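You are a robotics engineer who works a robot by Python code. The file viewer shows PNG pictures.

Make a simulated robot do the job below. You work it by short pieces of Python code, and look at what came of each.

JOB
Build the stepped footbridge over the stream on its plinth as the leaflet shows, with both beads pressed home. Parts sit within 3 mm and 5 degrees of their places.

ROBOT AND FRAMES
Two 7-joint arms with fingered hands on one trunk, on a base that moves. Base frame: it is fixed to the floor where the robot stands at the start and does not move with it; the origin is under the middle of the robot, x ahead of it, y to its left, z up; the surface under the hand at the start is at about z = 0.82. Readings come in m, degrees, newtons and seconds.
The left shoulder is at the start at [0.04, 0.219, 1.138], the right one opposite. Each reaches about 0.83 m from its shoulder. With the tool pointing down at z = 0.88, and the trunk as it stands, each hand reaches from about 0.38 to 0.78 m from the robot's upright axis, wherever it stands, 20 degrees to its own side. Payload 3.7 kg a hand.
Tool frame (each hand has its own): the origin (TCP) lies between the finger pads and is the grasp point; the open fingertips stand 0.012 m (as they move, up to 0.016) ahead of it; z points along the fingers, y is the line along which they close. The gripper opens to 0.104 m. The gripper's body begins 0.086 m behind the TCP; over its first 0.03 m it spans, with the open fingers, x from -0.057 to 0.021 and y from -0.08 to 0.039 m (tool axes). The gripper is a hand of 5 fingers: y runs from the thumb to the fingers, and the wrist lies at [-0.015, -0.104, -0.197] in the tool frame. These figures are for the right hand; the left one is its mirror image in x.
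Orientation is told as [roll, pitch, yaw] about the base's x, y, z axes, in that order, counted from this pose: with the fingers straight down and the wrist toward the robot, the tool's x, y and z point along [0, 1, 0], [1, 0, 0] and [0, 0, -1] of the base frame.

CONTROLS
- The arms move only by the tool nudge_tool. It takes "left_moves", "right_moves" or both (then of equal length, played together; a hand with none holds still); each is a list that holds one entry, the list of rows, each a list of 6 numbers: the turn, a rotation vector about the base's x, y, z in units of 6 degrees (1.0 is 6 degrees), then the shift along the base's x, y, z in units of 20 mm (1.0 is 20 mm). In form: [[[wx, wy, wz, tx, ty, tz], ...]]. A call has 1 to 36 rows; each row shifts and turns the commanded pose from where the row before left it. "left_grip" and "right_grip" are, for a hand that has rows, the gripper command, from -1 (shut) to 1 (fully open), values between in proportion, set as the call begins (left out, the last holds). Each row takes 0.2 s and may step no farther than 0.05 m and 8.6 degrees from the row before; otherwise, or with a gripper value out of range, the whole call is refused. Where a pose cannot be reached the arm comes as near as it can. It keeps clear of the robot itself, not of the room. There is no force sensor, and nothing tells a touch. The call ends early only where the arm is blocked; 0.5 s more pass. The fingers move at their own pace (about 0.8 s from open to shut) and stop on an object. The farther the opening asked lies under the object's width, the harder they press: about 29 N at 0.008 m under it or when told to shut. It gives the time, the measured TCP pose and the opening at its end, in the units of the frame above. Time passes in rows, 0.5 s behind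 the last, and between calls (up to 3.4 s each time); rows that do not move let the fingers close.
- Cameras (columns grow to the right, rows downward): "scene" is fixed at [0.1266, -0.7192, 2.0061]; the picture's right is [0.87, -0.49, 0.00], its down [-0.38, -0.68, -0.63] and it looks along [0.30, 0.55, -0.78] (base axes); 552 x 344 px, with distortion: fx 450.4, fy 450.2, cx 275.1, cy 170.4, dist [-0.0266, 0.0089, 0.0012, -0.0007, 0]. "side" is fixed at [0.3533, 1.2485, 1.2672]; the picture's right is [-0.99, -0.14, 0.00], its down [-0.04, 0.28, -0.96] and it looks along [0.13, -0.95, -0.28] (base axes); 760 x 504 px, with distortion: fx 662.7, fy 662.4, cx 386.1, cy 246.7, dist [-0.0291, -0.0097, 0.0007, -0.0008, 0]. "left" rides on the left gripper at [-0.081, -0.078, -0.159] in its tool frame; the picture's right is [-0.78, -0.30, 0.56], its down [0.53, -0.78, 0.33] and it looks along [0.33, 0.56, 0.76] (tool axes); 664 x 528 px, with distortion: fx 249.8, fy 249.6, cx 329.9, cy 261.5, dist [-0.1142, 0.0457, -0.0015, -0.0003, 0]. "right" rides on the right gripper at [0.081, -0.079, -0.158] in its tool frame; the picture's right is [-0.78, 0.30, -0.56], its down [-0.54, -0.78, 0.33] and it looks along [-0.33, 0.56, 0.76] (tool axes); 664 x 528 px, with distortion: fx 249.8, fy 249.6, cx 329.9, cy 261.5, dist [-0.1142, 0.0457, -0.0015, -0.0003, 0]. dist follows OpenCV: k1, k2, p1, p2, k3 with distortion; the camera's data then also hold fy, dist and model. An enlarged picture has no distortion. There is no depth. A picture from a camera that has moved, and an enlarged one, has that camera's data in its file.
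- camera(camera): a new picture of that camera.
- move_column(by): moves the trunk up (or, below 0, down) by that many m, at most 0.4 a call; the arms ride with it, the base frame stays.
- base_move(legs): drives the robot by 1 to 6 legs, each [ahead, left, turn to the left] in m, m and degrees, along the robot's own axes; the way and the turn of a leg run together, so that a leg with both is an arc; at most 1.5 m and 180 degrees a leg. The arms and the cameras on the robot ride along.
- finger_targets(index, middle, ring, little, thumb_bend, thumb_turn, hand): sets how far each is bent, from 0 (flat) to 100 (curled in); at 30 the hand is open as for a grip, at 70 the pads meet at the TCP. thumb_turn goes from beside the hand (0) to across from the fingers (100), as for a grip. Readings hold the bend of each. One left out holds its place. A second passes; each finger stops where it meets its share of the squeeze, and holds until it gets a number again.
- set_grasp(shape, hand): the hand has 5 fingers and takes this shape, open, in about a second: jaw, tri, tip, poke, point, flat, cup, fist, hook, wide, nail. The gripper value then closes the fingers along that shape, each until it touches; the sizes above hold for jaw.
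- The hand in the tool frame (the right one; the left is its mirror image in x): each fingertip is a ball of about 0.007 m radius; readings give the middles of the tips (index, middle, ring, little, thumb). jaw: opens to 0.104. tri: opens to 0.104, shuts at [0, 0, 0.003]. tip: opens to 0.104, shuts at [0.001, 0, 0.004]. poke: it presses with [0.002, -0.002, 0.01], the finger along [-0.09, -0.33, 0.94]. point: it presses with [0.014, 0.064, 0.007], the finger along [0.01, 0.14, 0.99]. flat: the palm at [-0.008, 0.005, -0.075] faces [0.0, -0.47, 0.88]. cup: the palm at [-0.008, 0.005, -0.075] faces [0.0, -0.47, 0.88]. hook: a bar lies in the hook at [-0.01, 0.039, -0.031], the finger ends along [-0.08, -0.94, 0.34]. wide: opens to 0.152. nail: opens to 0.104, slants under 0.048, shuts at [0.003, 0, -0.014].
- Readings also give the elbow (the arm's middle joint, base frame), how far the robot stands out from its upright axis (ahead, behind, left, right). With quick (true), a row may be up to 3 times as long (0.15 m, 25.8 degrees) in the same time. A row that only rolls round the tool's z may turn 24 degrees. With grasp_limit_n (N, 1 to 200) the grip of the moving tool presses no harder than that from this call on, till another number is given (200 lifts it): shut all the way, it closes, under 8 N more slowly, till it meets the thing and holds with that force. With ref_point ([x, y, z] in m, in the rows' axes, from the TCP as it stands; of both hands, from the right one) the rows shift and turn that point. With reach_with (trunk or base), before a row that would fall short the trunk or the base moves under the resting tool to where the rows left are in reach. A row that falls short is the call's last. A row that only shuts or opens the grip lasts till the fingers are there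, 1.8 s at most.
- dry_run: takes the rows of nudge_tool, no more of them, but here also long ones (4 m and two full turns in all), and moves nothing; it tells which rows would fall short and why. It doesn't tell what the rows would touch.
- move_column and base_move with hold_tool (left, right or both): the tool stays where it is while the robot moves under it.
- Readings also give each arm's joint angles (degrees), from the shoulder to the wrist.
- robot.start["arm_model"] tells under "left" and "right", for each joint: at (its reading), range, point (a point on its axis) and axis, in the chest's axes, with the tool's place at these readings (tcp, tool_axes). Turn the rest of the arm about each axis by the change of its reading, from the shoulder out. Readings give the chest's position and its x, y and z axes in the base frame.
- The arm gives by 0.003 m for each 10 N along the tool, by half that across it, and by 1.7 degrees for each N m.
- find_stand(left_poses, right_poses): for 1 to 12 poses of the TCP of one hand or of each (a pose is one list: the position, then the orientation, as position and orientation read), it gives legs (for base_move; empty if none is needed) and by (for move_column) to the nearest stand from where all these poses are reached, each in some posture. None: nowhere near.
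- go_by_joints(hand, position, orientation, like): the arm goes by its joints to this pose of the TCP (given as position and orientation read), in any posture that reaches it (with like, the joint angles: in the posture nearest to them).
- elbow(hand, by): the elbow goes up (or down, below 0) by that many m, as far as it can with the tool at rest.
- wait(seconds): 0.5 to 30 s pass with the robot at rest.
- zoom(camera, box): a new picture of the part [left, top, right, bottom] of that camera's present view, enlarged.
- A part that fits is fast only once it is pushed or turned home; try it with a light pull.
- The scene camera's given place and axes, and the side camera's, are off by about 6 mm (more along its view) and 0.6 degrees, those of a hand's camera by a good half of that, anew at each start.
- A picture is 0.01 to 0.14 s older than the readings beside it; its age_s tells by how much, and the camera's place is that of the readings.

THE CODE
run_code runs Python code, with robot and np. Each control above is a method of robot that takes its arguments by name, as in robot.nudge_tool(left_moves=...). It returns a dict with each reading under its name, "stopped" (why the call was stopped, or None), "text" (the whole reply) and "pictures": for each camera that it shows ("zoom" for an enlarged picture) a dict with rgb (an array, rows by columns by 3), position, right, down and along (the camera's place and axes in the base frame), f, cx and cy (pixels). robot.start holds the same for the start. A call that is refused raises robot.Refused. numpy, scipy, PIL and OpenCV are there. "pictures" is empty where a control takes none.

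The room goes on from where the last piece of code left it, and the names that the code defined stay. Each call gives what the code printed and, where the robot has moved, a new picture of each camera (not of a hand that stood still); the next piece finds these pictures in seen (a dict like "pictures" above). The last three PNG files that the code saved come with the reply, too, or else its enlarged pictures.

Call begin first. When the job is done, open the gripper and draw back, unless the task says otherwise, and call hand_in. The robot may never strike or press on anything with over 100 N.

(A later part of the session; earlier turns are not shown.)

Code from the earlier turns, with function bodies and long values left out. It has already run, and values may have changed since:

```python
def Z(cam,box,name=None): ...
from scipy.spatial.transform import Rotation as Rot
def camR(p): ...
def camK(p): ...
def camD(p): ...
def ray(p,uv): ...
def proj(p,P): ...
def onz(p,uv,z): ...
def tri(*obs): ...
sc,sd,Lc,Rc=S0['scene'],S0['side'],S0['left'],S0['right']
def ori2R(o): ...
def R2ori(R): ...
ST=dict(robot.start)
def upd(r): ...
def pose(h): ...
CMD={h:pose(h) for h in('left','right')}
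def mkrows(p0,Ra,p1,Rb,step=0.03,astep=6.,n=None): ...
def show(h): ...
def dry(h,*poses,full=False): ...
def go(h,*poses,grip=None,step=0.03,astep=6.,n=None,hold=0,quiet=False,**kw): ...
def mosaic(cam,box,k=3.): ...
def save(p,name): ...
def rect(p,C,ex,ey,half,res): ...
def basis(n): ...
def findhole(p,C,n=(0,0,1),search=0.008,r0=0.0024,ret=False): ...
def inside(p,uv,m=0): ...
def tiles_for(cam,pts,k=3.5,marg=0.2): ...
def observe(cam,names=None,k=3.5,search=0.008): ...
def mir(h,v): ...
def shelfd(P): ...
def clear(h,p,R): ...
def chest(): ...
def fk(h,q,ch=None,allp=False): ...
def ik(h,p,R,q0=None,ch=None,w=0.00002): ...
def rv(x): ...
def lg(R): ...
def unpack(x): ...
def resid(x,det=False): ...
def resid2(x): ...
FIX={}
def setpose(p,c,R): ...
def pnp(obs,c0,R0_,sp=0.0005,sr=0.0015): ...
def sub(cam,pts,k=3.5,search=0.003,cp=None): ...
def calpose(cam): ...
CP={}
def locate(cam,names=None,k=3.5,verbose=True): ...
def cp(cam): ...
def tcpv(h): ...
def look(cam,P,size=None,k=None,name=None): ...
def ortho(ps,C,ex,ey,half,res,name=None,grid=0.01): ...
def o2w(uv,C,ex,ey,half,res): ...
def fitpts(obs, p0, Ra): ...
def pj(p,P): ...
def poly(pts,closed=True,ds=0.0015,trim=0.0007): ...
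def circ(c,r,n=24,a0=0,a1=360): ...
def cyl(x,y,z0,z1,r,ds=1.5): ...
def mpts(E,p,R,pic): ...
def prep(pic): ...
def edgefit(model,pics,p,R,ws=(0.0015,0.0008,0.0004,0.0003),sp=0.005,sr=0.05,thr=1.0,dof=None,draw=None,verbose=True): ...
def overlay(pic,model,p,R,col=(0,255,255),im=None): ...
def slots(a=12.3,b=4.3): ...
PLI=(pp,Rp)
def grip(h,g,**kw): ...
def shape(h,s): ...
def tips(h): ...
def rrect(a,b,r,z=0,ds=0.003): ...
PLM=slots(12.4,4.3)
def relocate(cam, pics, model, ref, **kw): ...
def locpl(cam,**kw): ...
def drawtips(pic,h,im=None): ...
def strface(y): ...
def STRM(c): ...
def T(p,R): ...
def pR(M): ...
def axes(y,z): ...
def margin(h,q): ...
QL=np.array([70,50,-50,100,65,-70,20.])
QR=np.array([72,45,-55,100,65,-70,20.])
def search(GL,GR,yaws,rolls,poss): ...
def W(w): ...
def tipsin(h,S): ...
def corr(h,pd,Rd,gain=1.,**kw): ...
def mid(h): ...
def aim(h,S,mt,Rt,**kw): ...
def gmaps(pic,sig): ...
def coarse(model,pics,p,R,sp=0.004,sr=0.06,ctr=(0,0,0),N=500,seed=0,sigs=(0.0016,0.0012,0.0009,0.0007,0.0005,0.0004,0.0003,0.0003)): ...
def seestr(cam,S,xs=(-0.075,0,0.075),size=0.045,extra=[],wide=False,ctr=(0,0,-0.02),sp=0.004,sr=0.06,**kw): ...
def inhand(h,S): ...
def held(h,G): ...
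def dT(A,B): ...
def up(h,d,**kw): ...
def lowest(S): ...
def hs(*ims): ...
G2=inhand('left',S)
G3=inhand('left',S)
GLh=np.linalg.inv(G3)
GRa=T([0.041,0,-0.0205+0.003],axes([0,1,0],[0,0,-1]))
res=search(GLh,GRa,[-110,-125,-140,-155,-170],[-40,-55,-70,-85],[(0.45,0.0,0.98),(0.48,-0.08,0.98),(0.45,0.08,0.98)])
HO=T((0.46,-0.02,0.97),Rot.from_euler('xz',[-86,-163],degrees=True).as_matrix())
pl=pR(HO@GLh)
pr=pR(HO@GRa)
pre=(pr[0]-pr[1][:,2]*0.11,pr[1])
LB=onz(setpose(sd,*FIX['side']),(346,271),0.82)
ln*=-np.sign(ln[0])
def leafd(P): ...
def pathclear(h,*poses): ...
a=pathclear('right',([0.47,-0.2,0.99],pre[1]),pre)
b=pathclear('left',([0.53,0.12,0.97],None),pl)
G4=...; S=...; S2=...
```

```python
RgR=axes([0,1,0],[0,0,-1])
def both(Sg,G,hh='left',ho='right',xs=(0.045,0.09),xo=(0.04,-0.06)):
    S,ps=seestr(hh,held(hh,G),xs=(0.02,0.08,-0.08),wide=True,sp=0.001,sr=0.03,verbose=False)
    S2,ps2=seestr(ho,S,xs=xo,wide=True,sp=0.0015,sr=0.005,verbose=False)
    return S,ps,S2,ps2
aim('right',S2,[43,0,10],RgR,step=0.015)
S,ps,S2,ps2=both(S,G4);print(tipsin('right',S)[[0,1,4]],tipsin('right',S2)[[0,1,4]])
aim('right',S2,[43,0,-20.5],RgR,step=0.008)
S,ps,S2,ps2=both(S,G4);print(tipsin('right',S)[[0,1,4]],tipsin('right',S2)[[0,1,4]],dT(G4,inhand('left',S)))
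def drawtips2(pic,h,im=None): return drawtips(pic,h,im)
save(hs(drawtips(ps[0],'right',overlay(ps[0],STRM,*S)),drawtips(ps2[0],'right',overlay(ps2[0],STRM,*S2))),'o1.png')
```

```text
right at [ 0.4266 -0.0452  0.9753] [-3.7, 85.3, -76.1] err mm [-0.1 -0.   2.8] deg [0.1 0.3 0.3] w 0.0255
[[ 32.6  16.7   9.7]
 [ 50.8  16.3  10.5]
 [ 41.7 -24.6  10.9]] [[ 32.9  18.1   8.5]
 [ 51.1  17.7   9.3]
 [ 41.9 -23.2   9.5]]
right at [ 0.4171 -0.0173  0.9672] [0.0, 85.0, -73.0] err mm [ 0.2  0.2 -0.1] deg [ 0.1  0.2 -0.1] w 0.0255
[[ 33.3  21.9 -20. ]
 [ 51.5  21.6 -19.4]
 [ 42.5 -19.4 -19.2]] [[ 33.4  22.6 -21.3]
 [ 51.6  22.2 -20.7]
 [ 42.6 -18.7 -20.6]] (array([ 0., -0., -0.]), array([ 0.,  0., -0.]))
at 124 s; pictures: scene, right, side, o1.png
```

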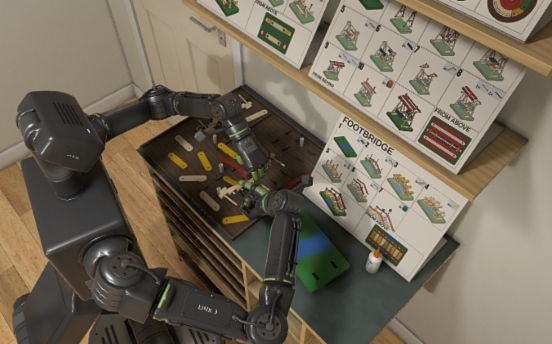

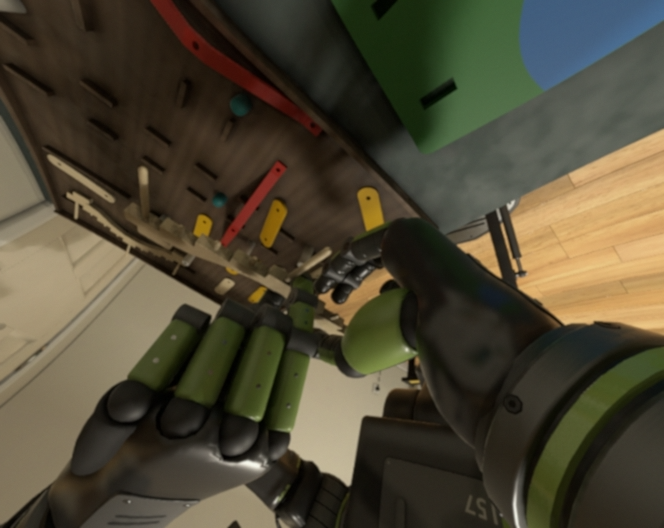

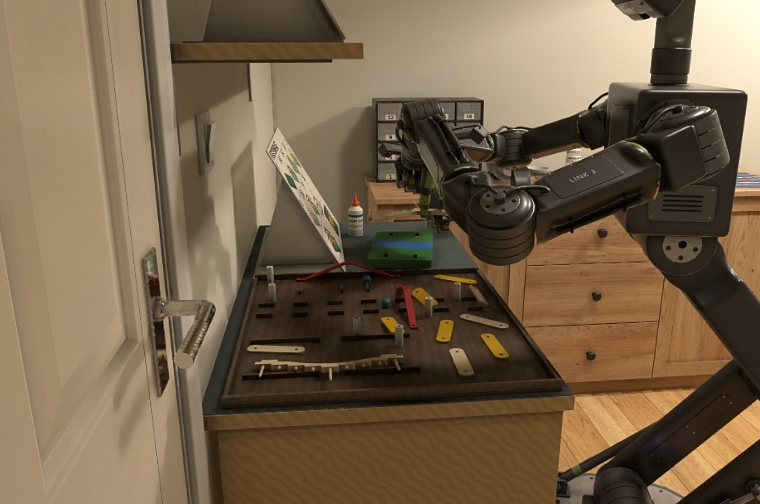

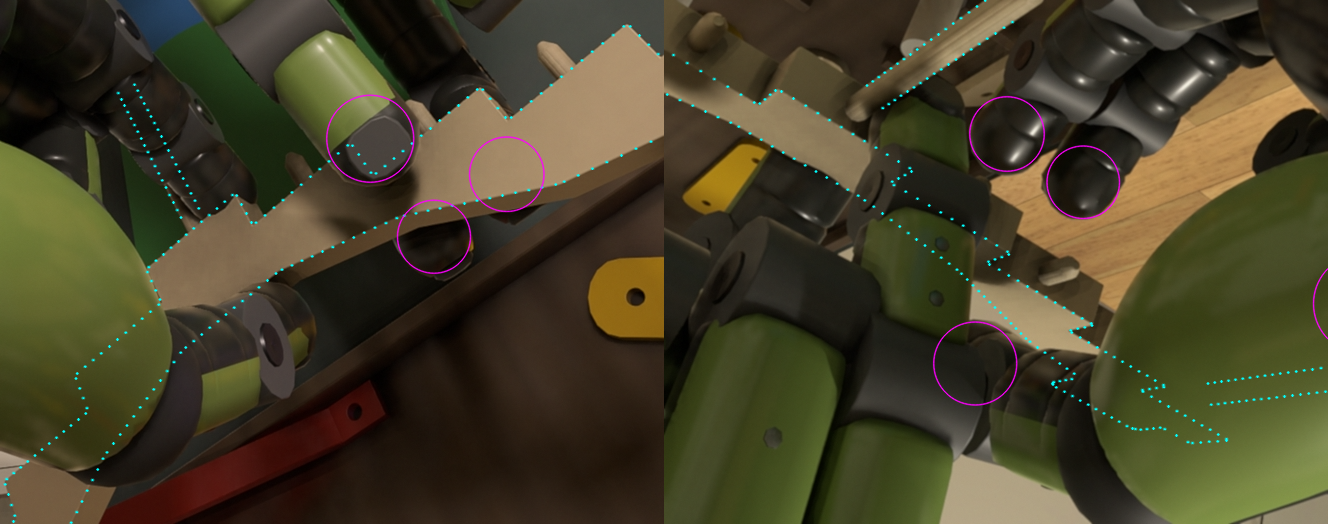

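```python
aim('right',S2,[43,0,-21.3],RgR,gain=0.8)
grip('right',-1,grasp_limit_n=15);print(ST['right_gripper_width'],tips('right')[[0,1,4]])
S,ps,S2,ps2=both(S,G4);print(tipsin('right',S)[[0,1,4]],tipsin('right',S2)[[0,1,4]],dT(G4,inhand('left',S)),tipsin('left',S)[[0,4]])
save(hs(drawtips(ps[0],'right',overlay(ps[0],STRM,*S)),drawtips(ps2[0],'right',overlay(ps2[0],STRM,*S2))),'o1.png')
```

```text
right at [ 0.4161 -0.0159  0.9698] [-0.8, 85.0, -73.4] err mm [-0.3  1.2  1.1] deg [ 0.2  0.1 -0. ] w 0.0255
0.0041 [[ 0.0089  0.0078  0.0042]
 [-0.0089  0.0078  0.0041]
 [ 0.0003 -0.0136  0.0025]]
[[ 33.7   7.9 -21.1]
 [ 51.4   8.6 -20.8]
 [ 43.1 -13.1 -19.5]] [[ 33.4  10.5 -22.2]
 [ 51.2  11.2 -22. ]
 [ 42.9 -10.6 -20.7]] (array([ 0. ,  0.2, -0.1]), array([-0.7,  0.2, -2.1])) [[  6.5   0.3   5.2]
 [  2.7  -0.2 -24.4]]
at 125 s; pictures: scene, right, side, o1.png
```

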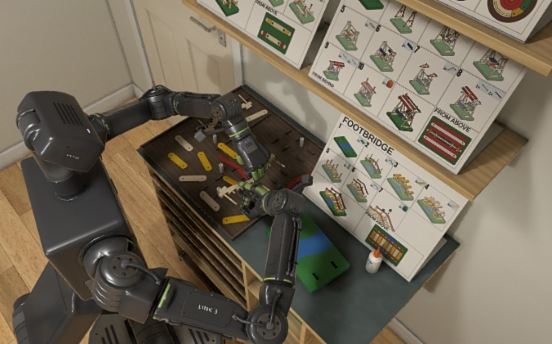

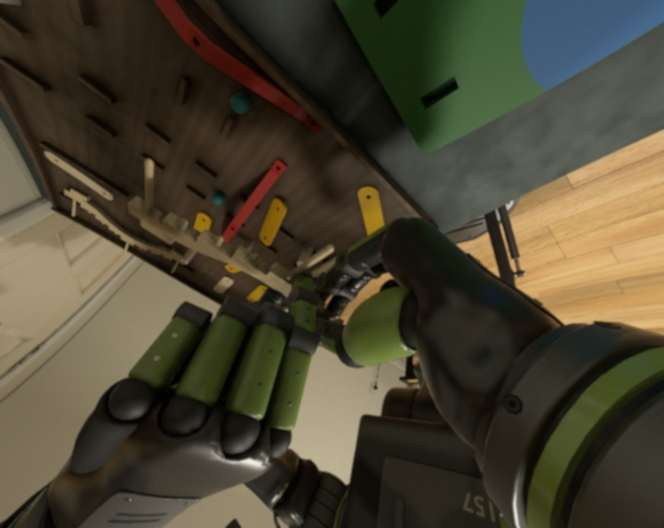

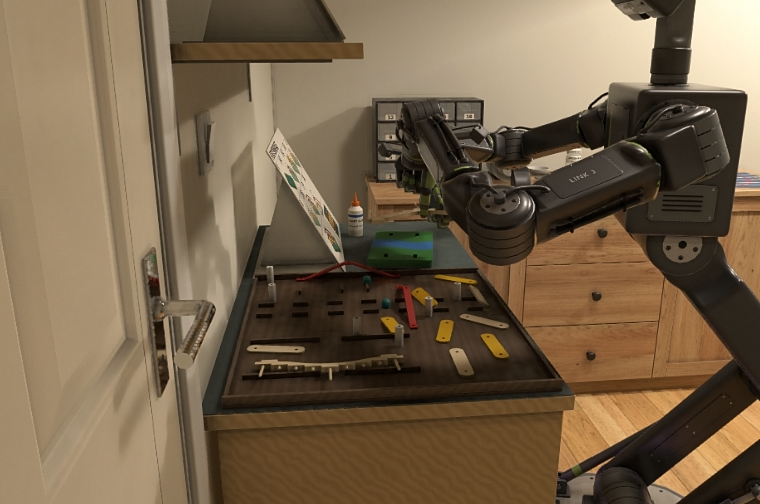

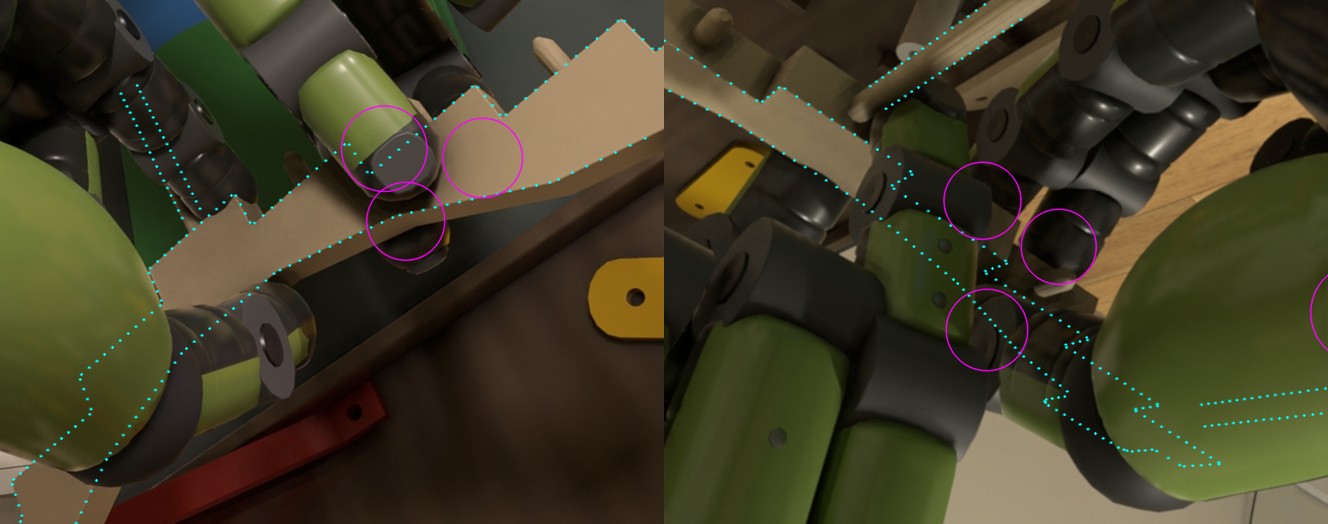

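```python
GR0=inhand('right',S2)
grip('left',W(0.04))
go('left',(CMD['left'][0]-CMD['left'][1][:,2]*0.04,None),step=0.01)
go('left',(CMD['left'][0]+[0,0.10,0.0],None))
S,ps=seestr('right',held('right',GR0),xs=(0.0,-0.07),wide=True,sp=0.002,sr=0.08,ctr=(0.043,0,-0.02));GR1=inhand('right',S);print(dT(GR0,GR1),tipsin('right',S)[[0,1,4]])
S3,ps3=seestr('left',S,xs=(0.06,-0.06),wide=True,sp=0.002,sr=0.01);print(dT(T(*S),T(*S3)))
save(hs(drawtips(ps[0],'right',overlay(ps[0],STRM,*S)),overlay(ps3[0],STRM,*S3)),'o1.png')
```

```text
left at [ 0.4523 -0.0078  1.0147] [1.3, -6.6, -81.8] err mm [0.5 0.9 1.8] deg [-0.1 -0.3 -0.3] w 0.0401
left at [0.4538 0.0934 1.0141] [1.3, -6.6, -81.7] err mm [2.  2.1 1.2] deg [-0.1 -0.3 -0.2] w 0.0401
edgefit inl 294/386 med 0.042 mm d [ 0.44 -1.17  0.71] [0.03 0.34 0.42]
(array([ 0.6, -1.5,  1.7]), array([0. , 1.5, 1.9])) [[ 34.5  10.3 -22.4]
 [ 48.4  10.4 -22.9]
 [ 42.6  -7.6 -22.6]]
edgefit inl 251/374 med 0.045 mm d [ 0.02 -0.    0.16] [-0.32 -0.27  0.2 ]
(array([ 1.3,  1.9, -2.6]), array([0.8, 0.3, 0.4]))
at 130 s; pictures: scene, right, left, side, o1.png
```

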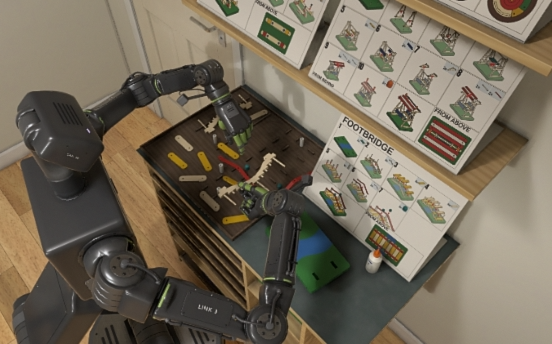

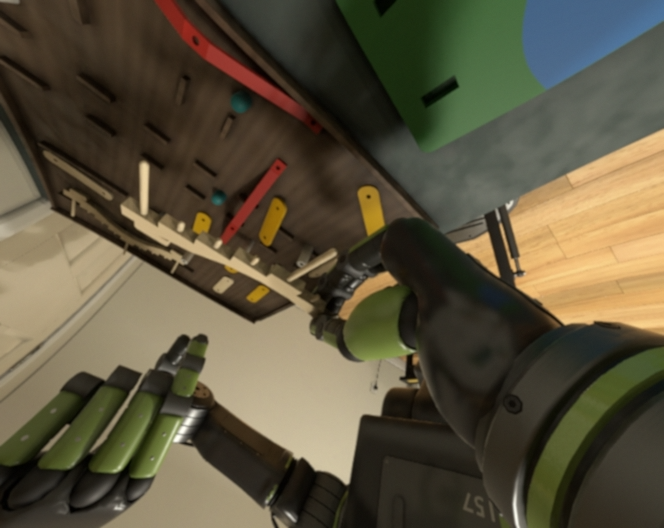

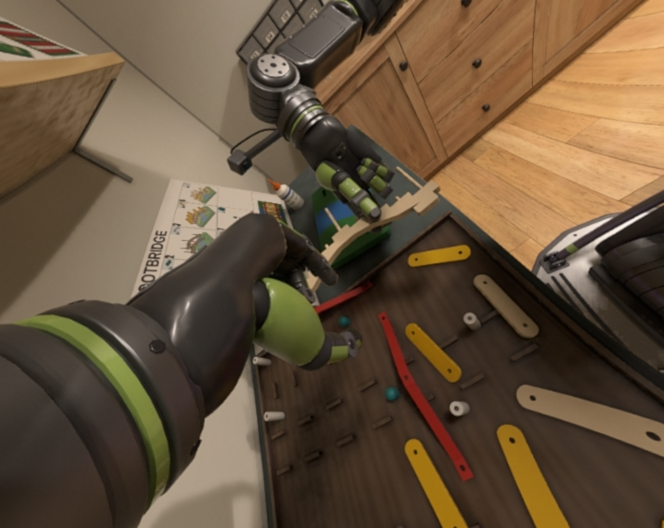

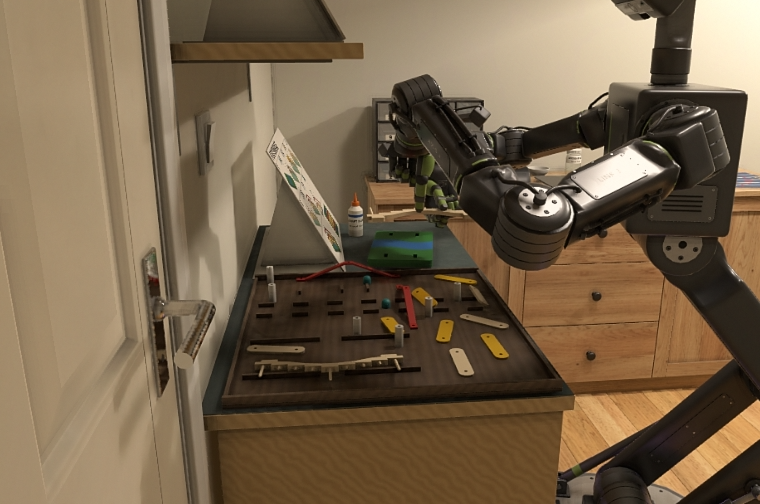

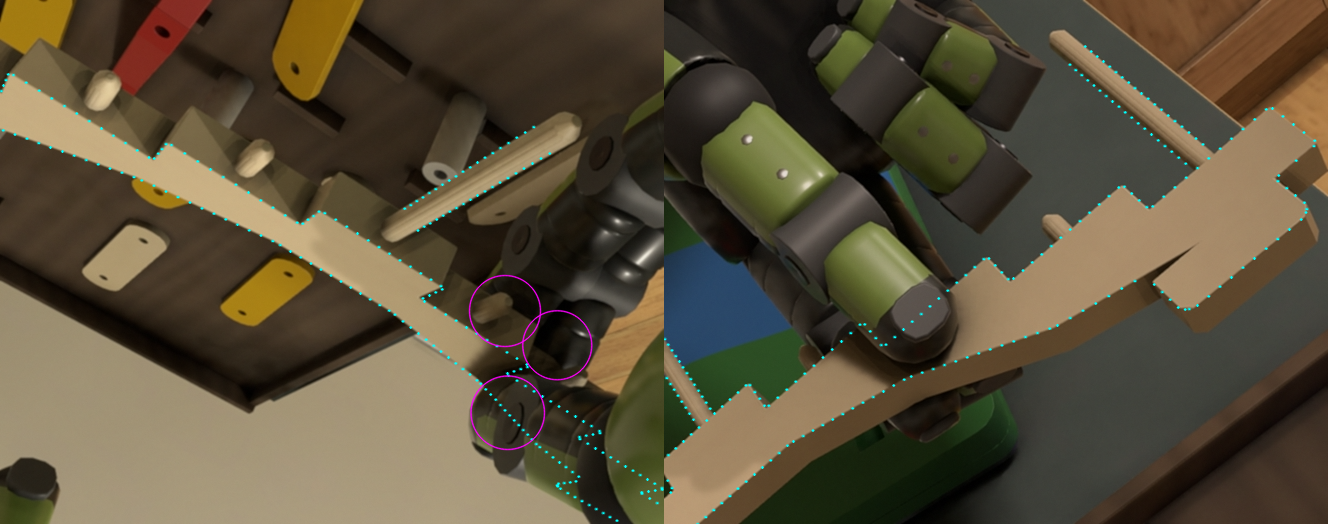

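```python
def seat(y,dz=0,dx=0,dy=0,roll=0): return T(*PLI)@T([dx,y+dy,0.044+dz],rv([np.radians(roll),0,0]))
tg=pR(seat(0.032,0.03)@np.linalg.inv(GR1));print(tg[0],R2ori(tg[1]))
w1=(np.array([0.46,-0.16,1.0]),CMD['right'][1]);w2=(tg[0]+[-0.02,0,0.06],tg[1])
a=pathclear('right',w1,w2,tg);dry('right',w1,w2,tg)
go('right',w1,w2,tg,step=0.02,astep=4)
OBS=([0.49,0.0,0.91],[0,0,-50]);pathclear('left',OBS);dry('left',OBS)
go('left',OBS)
S,ps=seestr('right',held('right',GR1),xs=(0.0,-0.07),wide=True,sp=0.002,sr=0.08,ctr=(0.043,0,-0.02));GR2=inhand('right',S);print(dT(GR1,GR2),tipsin('right',S)[[0,1,4]])
save(hs(*[overlay(q,STRM,*S) for q in ps]),'o1.png')
```

```text
[ 0.5555 -0.2529  0.8978] [-1.6863 -0.5244  4.3857]
right clear shelf 0.095 leaflet 0.107 lowest z 0.883
every row is in reach
right fingertips at the last pose, as now bent (base frame): [[0.562, -0.244, 0.893], [0.563, -0.257, 0.894], [0.553, -0.276, 0.964], [0.552, -0.288, 0.968], [0.544, -0.254, 0.893]]
right at [ 0.5563 -0.2504  0.8964] [-1.9, -0.5, 4.4] err mm [ 0.8  2.5 -1.4] deg [-0.2  0.   0. ] w 0.0001
left clear shelf 0.071 leaflet 0.134 lowest z 0.895
every row is in reach
left fingertips at the last pose, as now bent (base frame): [[0.509, -0.022, 0.907], [0.496, 0.008, 0.958], [0.506, 0.021, 0.967], [0.515, 0.029, 0.973], [0.473, 0.021, 0.908]]
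left at [ 0.4917 -0.0011  0.9123] [-0.1, -0.1, -50.2] err mm [ 1.7 -1.1  2.3] deg [-0.1  0.  -0.2] w 0.0401
edgefit inl 309/399 med 0.050 mm d [-0.02  0.03 -0.3 ] [-0.05 -0.22 -0.  ]
(array([-2. ,  2.1, -4.9]), array([ 1. , -3.3, -2.3])) [[ 34.7   9.3 -18.9]
 [ 49.9   7.5 -21.2]
 [ 43.9  -8.2 -20.1]]
at 141 s; pictures: scene, right, left, side, o1.png
```

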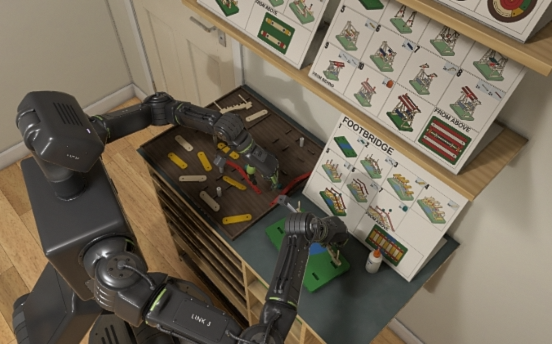

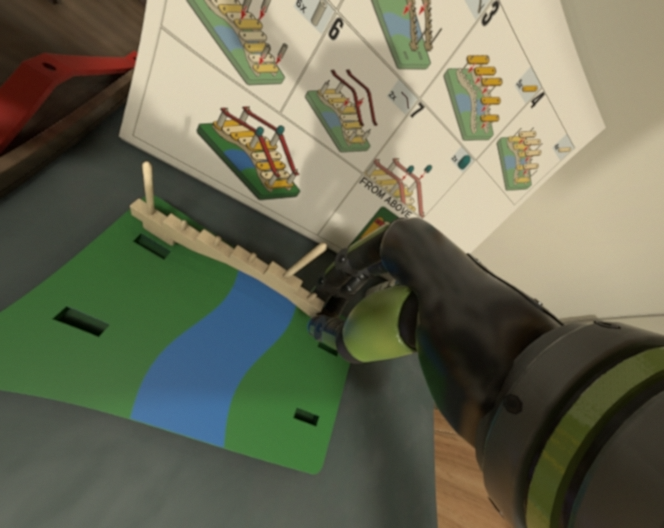

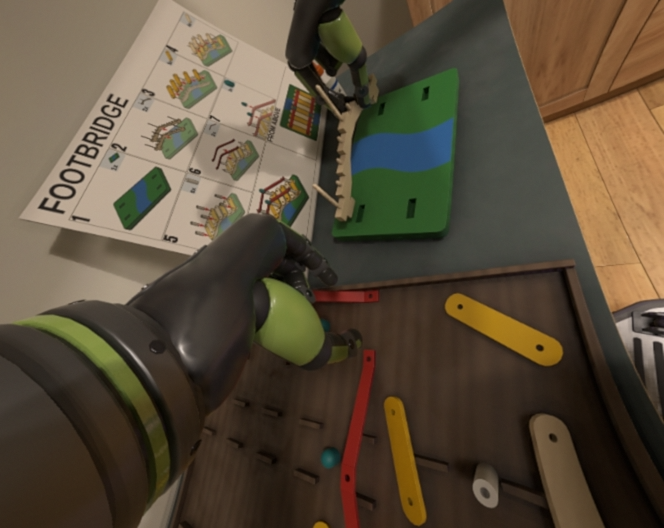

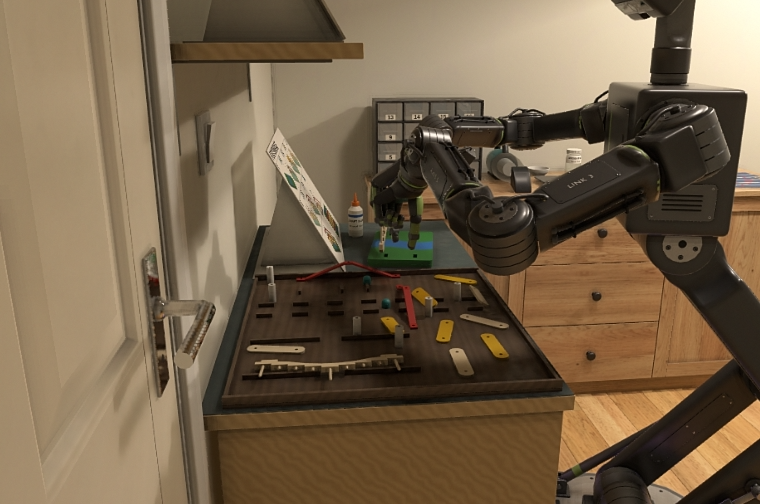

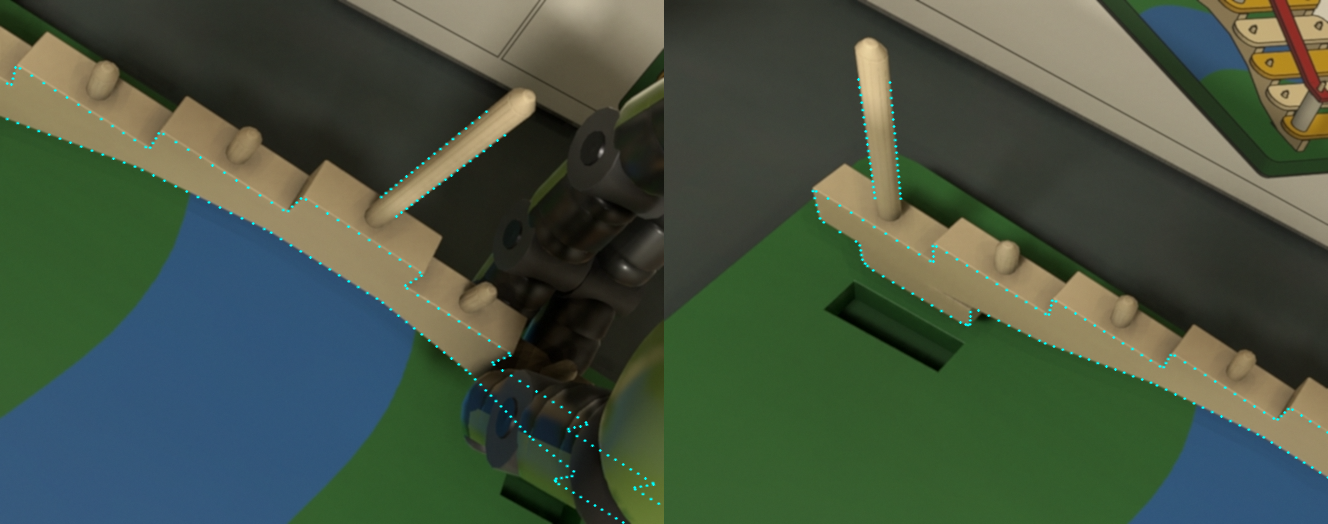

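```python
PLM2=np.vstack([PLM,rrect(118,70,8,0,0.004)])
def plpics(cam,xs=(-0.088,0.088),y=0.0,z=0.01,size=0.06):
    CP.pop(cam,None); ps=[look(cam,PLI[0]+PLI[1]@np.array([a,y,z]),size) for a in xs]
    if cam not in FIX:
        p,R=coarse(PLM2,ps,*PLI,sp=0.0015,sr=0.003,N=200,sigs=(0.001,0.0007,0.0004))
        p,R=edgefit(PLM2,ps,p,R,sp=0.002,sr=0.003,ws=(0.0008,0.0004,0.0003),verbose=VERB)
        dR=PLI[1]@R.T;c,Rc=ps[0]['position'],camR(ps[0]);c2=PLI[0]+dR@(c-p);R2=Rc@dR.T;CP[cam]=(c2,R2,ST['time'])
        for q in ps: q['position']=c2;q['right'],q['down'],q['along']=R2
    return ps
VERB=True
def inpl(S): D=np.linalg.inv(T(*PLI))@T(*S);return D
def strrep(S):
    D=inpl(S);t=[(D@np.array([x,0,-0.0534,1]))[:3]*1000 for x in(-0.088,0.088)]
    print('tabs',t[0].round(2),t[1].round(2),'rot',np.degrees(lg(D[:3,:3])).round(2));return D
def meas_str(G,y=0.032,sp=0.0015,sr=0.03):
    pr=plpics('right',y=y-0.015);pl=plpics('left',y=y-0.015)
    S=held('right',G);pr.append(look('right',S[0]+S[1]@[0,0,-0.01],0.045));pl.append(look('left',S[0]+S[1]@[0,0,-0.01],0.06))
    S=coarse(STRM,pr+pl,*S,sp=sp,sr=sr,ctr=(0.043,0,-0.02),N=300);S=edgefit(STRM,pr+pl,*S,verbose=VERB);strrep(S)
    return S,inhand('right',S),pr,pl
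def put(h,S,target,gain=1.,**kw):
    # move the held thing from pose S to target
    p,R=pR(target@np.linalg.inv(T(*S))@T(*tcpv(h))); return corr(h,p,R,gain,**kw)
S,GR2,pr,pl=meas_str(GR2)
put('right',S,seat(0.032,0.0094+0.005),step=0.006,astep=1.5)
S,GR3,pr,pl=meas_str(GR2);print(dT(GR2,GR3))
save(hs(*[overlay(q,STRM,*S) for q in pl[:2]]),'o1.png')
```

```text
edgefit inl 204/260 med 0.055 mm d [ 0.04  0.01 -0.  ] [ 0.02 -0.   -0.01]
edgefit inl 246/284 med 0.054 mm d [0.01 0.05 0.07] [0.   0.03 0.01]
edgefit inl 696/1122 med 0.066 mm d [-0.12  0.11  0.03] [-0.09 -0.14 -0.05]
tabs [-86.95  40.79  10.18] [88.59 33.21 20.51] rot [ 0.99 -3.39 -2.44]
right at [ 0.5521 -0.2546  0.8833] [1.7, 0.4, 7.0] err mm [-1.  -0.2 -1.6] deg [-0.   0.   0.2] w 0.0001
edgefit inl 176/260 med 0.047 mm d [ 0.04  0.07 -0.02] [-0.04 -0.01  0.  ]
edgefit inl 216/284 med 0.055 mm d [-0.05  0.01  0.07] [ 0.02 -0.04  0.01]
edgefit inl 716/1167 med 0.084 mm d [-0.09  0.07  0.  ] [-0.09 -0.1  -0.09]
tabs [-85.87  35.02   0.94] [89.94 28.96  6.55] rot [-0.09 -1.82 -1.97]
(array([-0.7,  1.7, -1.3]), array([ 0.1, -1.7, -2.2]))
at 142 s; pictures: scene, right, side, o1.png
```

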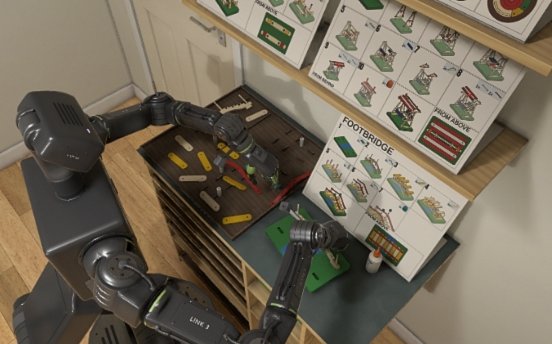

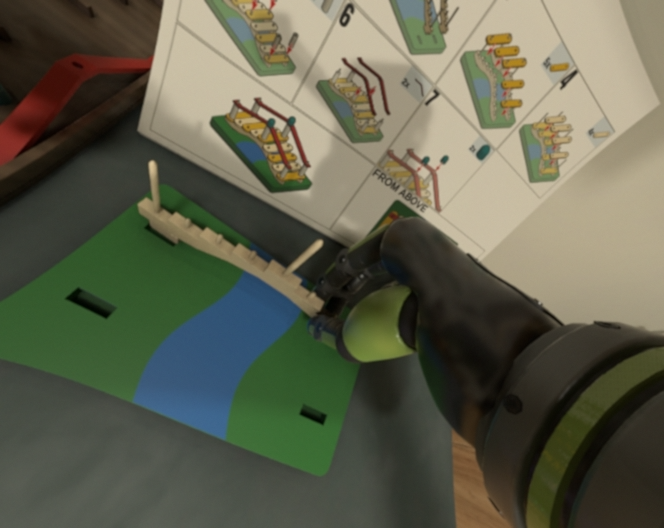

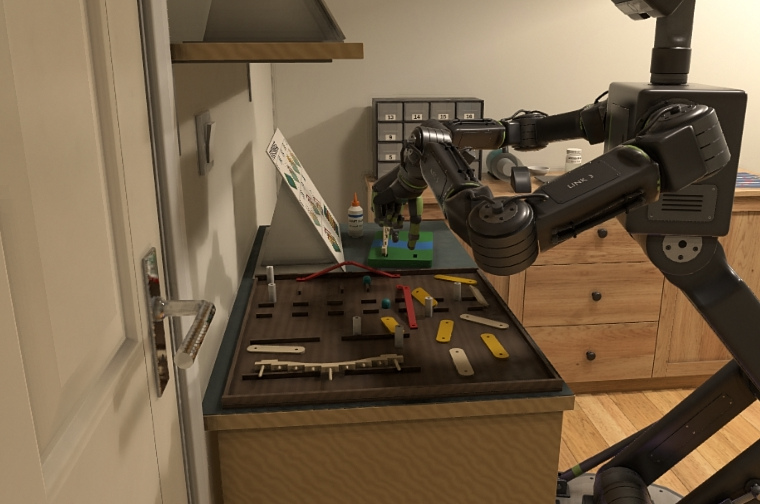

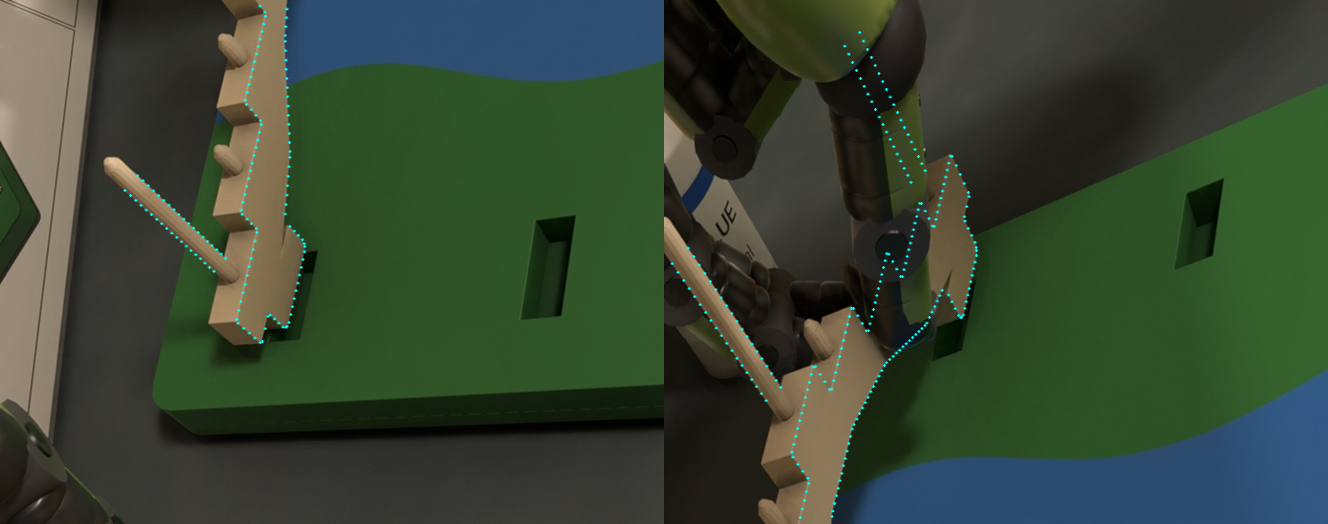

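```python
VERB=False
print(tipsin('right',S)[[0,1,4]],tips('right')[[0,1,4]],ST['right_bend'],ST['time'])
for i in range(2):
    upd(robot.wait(seconds=1.0))
    S,G_,pr,pl=meas_str(GR3);print(dT(GR3,G_),tipsin('right',S)[[0,1,4]].tolist(),(tips('right')[[0,1,4]]*1000).round(1).tolist(),ST['right_gripper_width'],ST['time']);GR3=G_
save(hs(look('left',tcpv('right')[0],k=6.5),look('side',tcpv('right')[0],k=6.5)),'o1.png')
```

```text
[[ 34.2   8.9 -20.2]
 [ 49.6   8.4 -20.5]
 [ 43.9  -7.9 -21.3]] [[ 0.0088  0.0069  0.0038]
 [-0.0065  0.0051  0.0032]
 [ 0.0006 -0.0106  0.0045]] [70.0, 70.0, 100.0, 100.0, 69.0, 100.0] 142.3
tabs [-87.36  35.45   0.95] [88.44 29.39  6.53] rot [-0.08 -1.82 -1.98]
(array([ 0. ,  0. , -0.1]), array([-0.,  0.,  0.])) [[34.2, 8.9, -20.1], [49.6, 8.4, -20.4], [43.9, -7.9, -21.2]] [[8.8, 6.9, 3.8], [-6.5, 5.1, 3.2], [0.6, -10.6, 4.5]] 0.0001 143.3
tabs [-87.32  35.36   0.91] [88.49 29.31  6.48] rot [-0.11 -1.81 -1.97]
(array([-0. ,  0. ,  0.1]), array([ 0., -0., -0.])) [[34.3, 8.9, -20.1], [49.7, 8.4, -20.5], [43.9, -7.9, -21.2]] [[8.8, 6.9, 3.8], [-6.5, 5.1, 3.2], [0.6, -10.6, 4.5]] 0.0001 144.3
at 144 s; pictures: scene, side, o1.png
```

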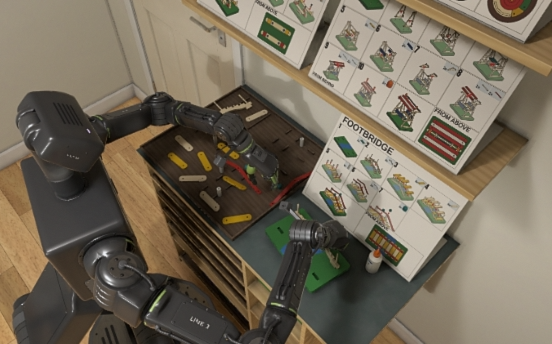

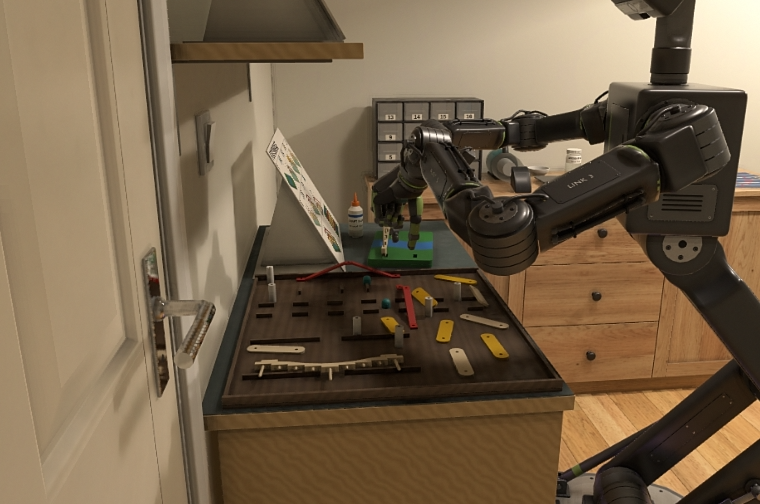

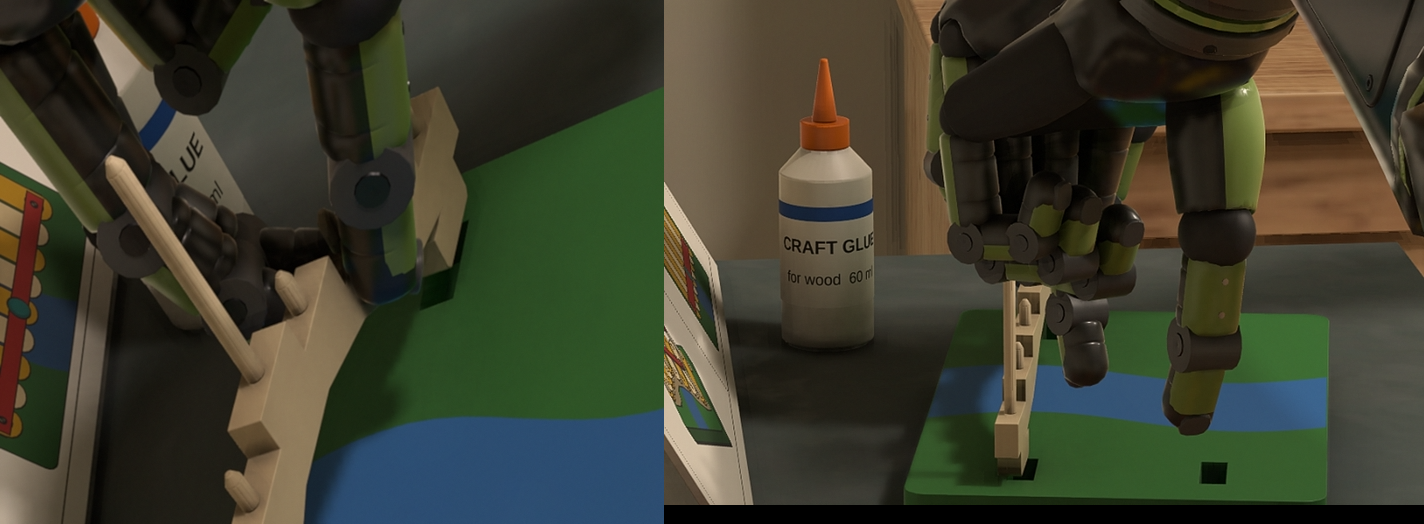

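```python
def tabpose(y,z,roll=0,dx=0,pitch=0,yaw=0):
    # pose of a stringer whose tab bottoms have their middle at (dx,y,z) in the plinth frame (mm)
    return T(*PLI)@T(np.array([dx,y,z])/1000,Rot.from_euler('xyz',[roll,pitch,yaw],degrees=True).as_matrix())@T([0,0,0.0534],np.eye(3))
up('right',0.004,quiet=True)
S,G_,pr,pl=meas_str(GR3);print(dT(GR3,G_));GR3=G_
put('right',S,tabpose(34,4,5),step=0.003,astep=1.0)
S,G_,pr,pl=meas_str(GR3);print(dT(GR3,G_),tipsin('right',S)[[0,1,4]].tolist());GR3=G_
save(hs(*[overlay(q,STRM,*S) for q in pl[:2]]),'o1.png')
```

```text
tabs [-86.18  35.09   3.51] [89.62 29.    9.13] rot [-0.14 -1.83 -1.99]
(array([-0.1,  0.1, -0.4]), array([-0. ,  0.1,  0. ]))
right at [ 0.5533 -0.2532  0.8842] [2.9, -4.8, 8.8] err mm [ 0.1  0.6 -1.1] deg [-0.2  0.  -0.1] w 0.0001
tabs [-88.51  34.29   5.71] [87.49 33.44  5.91] rot [ 4.78 -0.08 -0.27]
(array([ 0.1, -0.1,  0.4]), array([-0.1, -0.1, -0. ])) [[34.2, 8.8, -20.0], [49.6, 8.4, -20.4], [43.8, -7.9, -21.2]]
at 146 s; pictures: scene, right, side, o1.png
```

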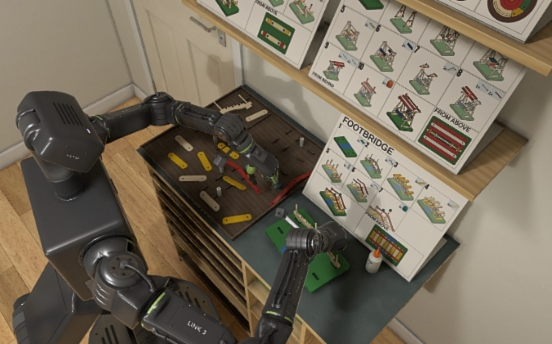

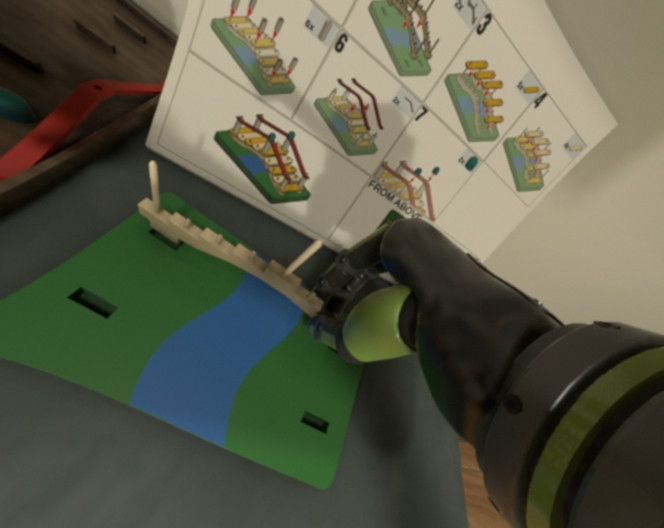

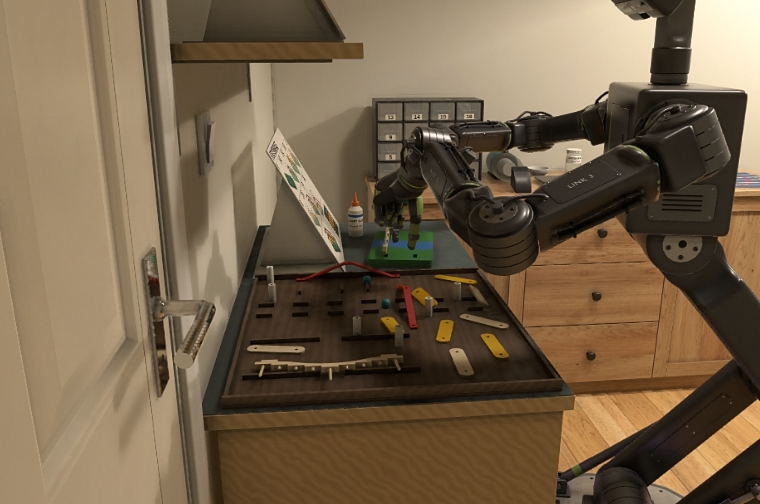

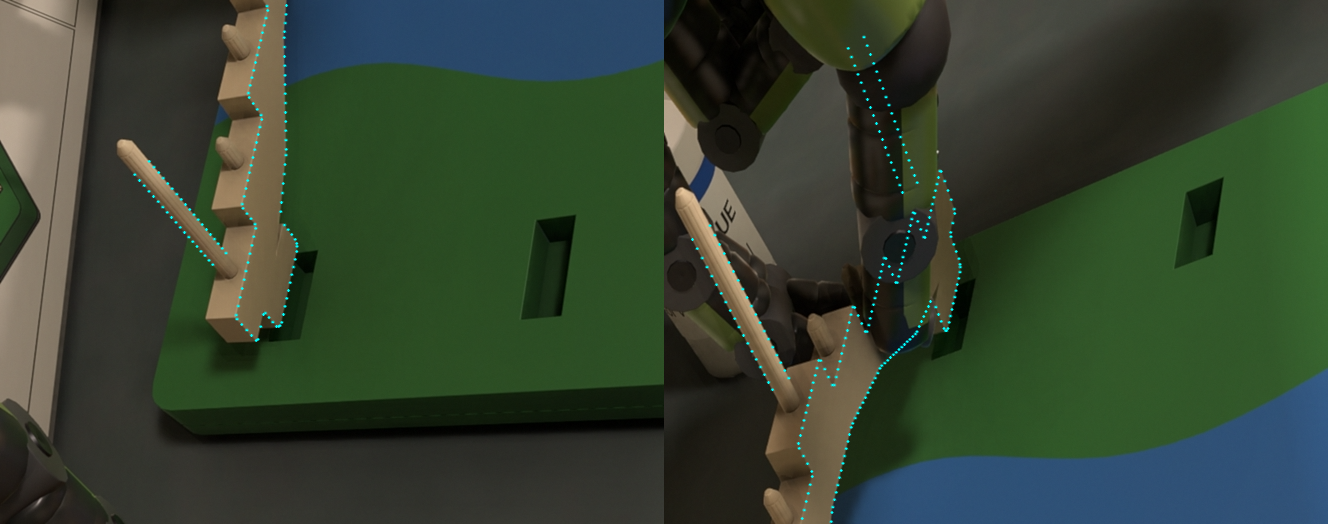

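```python
put('right',S,tabpose(33.6,-1.2,5),step=0.003,astep=1.0)
S,G_,pr,pl=meas_str(GR3);print(dT(GR3,G_))
def pmove(h,d,**kw): return go(h,(CMD[h][0]+PLI[1]@np.array(d)/1000,None),**kw)
pmove('right',[0,-2.2,-0.6],n=3)
S,G_,pr,pl=meas_str(GR3);print(dT(GR3,G_))
save(hs(*[overlay(q,STRM,*S) for q in pl[:2]]),'o1.png')
```

```text
right at [ 0.5534 -0.2541  0.8794] [3.1, -4.7, 9.3] err mm [0.4 0.3 1.1] deg [-0.1  0.4  0.2] w 0.0001
tabs [-88.01  33.34   0.26] [87.99 33.75  0.34] rot [ 4.92 -0.02  0.14]
(array([-0.1,  0. ,  0.2]), array([-0.1, -0.1, -0.1]))
right at [ 0.55   -0.2542  0.8772] [3.1, -4.6, 9.3] err mm [-0.8  0.3 -0.5] deg [-0.1  0.5  0.2] w 0.0001
tabs [-87.53  31.98  -1.67] [88.47 32.08 -1.93] rot [5.43 0.08 0.03]
(array([-0.1,  0.1, -0. ]), array([ 0.5, -0. , -0.2]))
at 148 s; pictures: scene, right, side, o1.png
```

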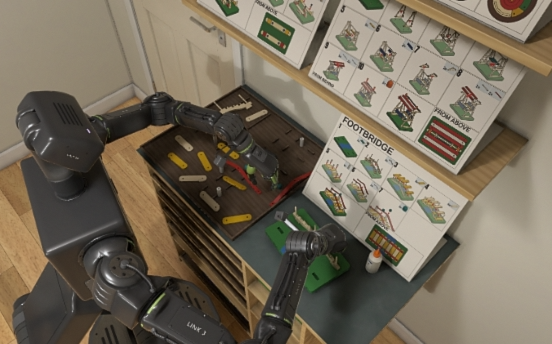

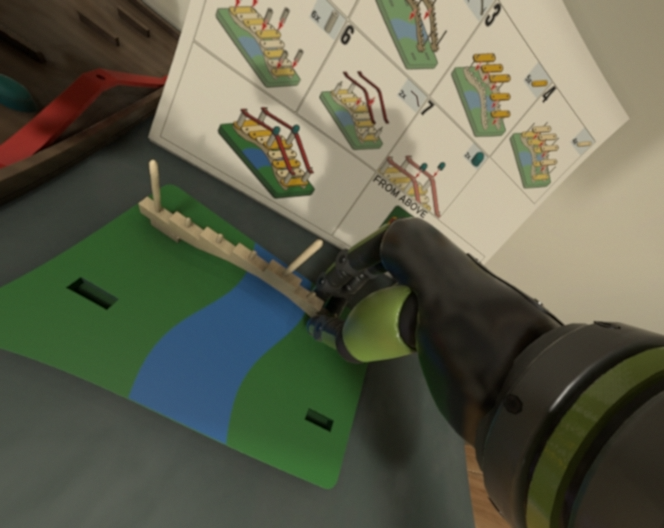

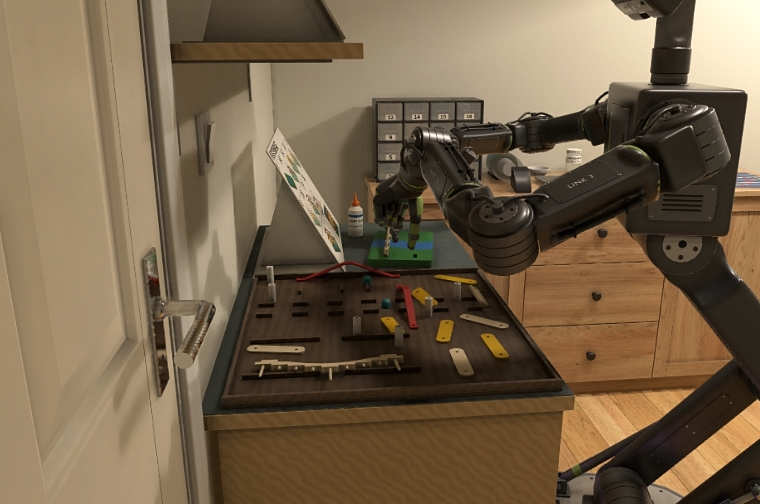

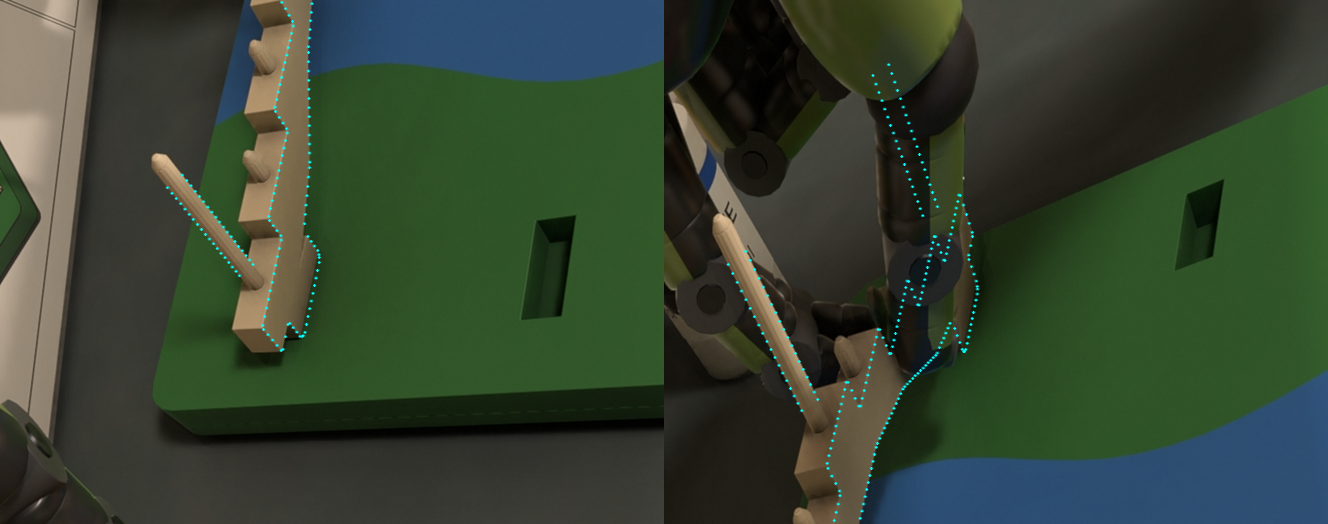

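```python
put('right',S,tabpose(32,-4,0.5),step=0.002,astep=1.0)
S,G_,pr,pl=meas_str(G_);print(dT(GR3,G_))
put('right',S,tabpose(32,-10,0),step=0.002,astep=1.0)
S,G_,pr,pl=meas_str(G_);print(dT(GR3,G_))
save(hs(*[overlay(q,STRM,*S) for q in pl[:2]]),'o1.png')
```

```text
right at [ 0.5538 -0.2535  0.8754] [3.3, -0.5, 9.3] err mm [-0.1  0.3 -0.1] deg [-0.2 -0.4  0.2] w 0.0001
tabs [-88.33  31.89  -4.2 ] [87.67 31.92 -4.11] rot [ 1.27 -0.03  0.01]
(array([-0.2,  0.4, -0.3]), array([ 0.5, -0. , -0.3]))
right at [ 0.5539 -0.2535  0.8706] [3.8, 1.0, 9.1] err mm [-0.9  0.6  1. ] deg [ 0.2 -0.1  0. ] w 0.0001
tabs [-88.23  31.87  -9.61] [87.77 31.97 -9.69] rot [-0.32  0.03  0.03]
(array([-0.4,  0.1, -0.5]), array([ 0.7, -0.3,  0.2]))
at 150 s; pictures: scene, right, side, o1.png
```

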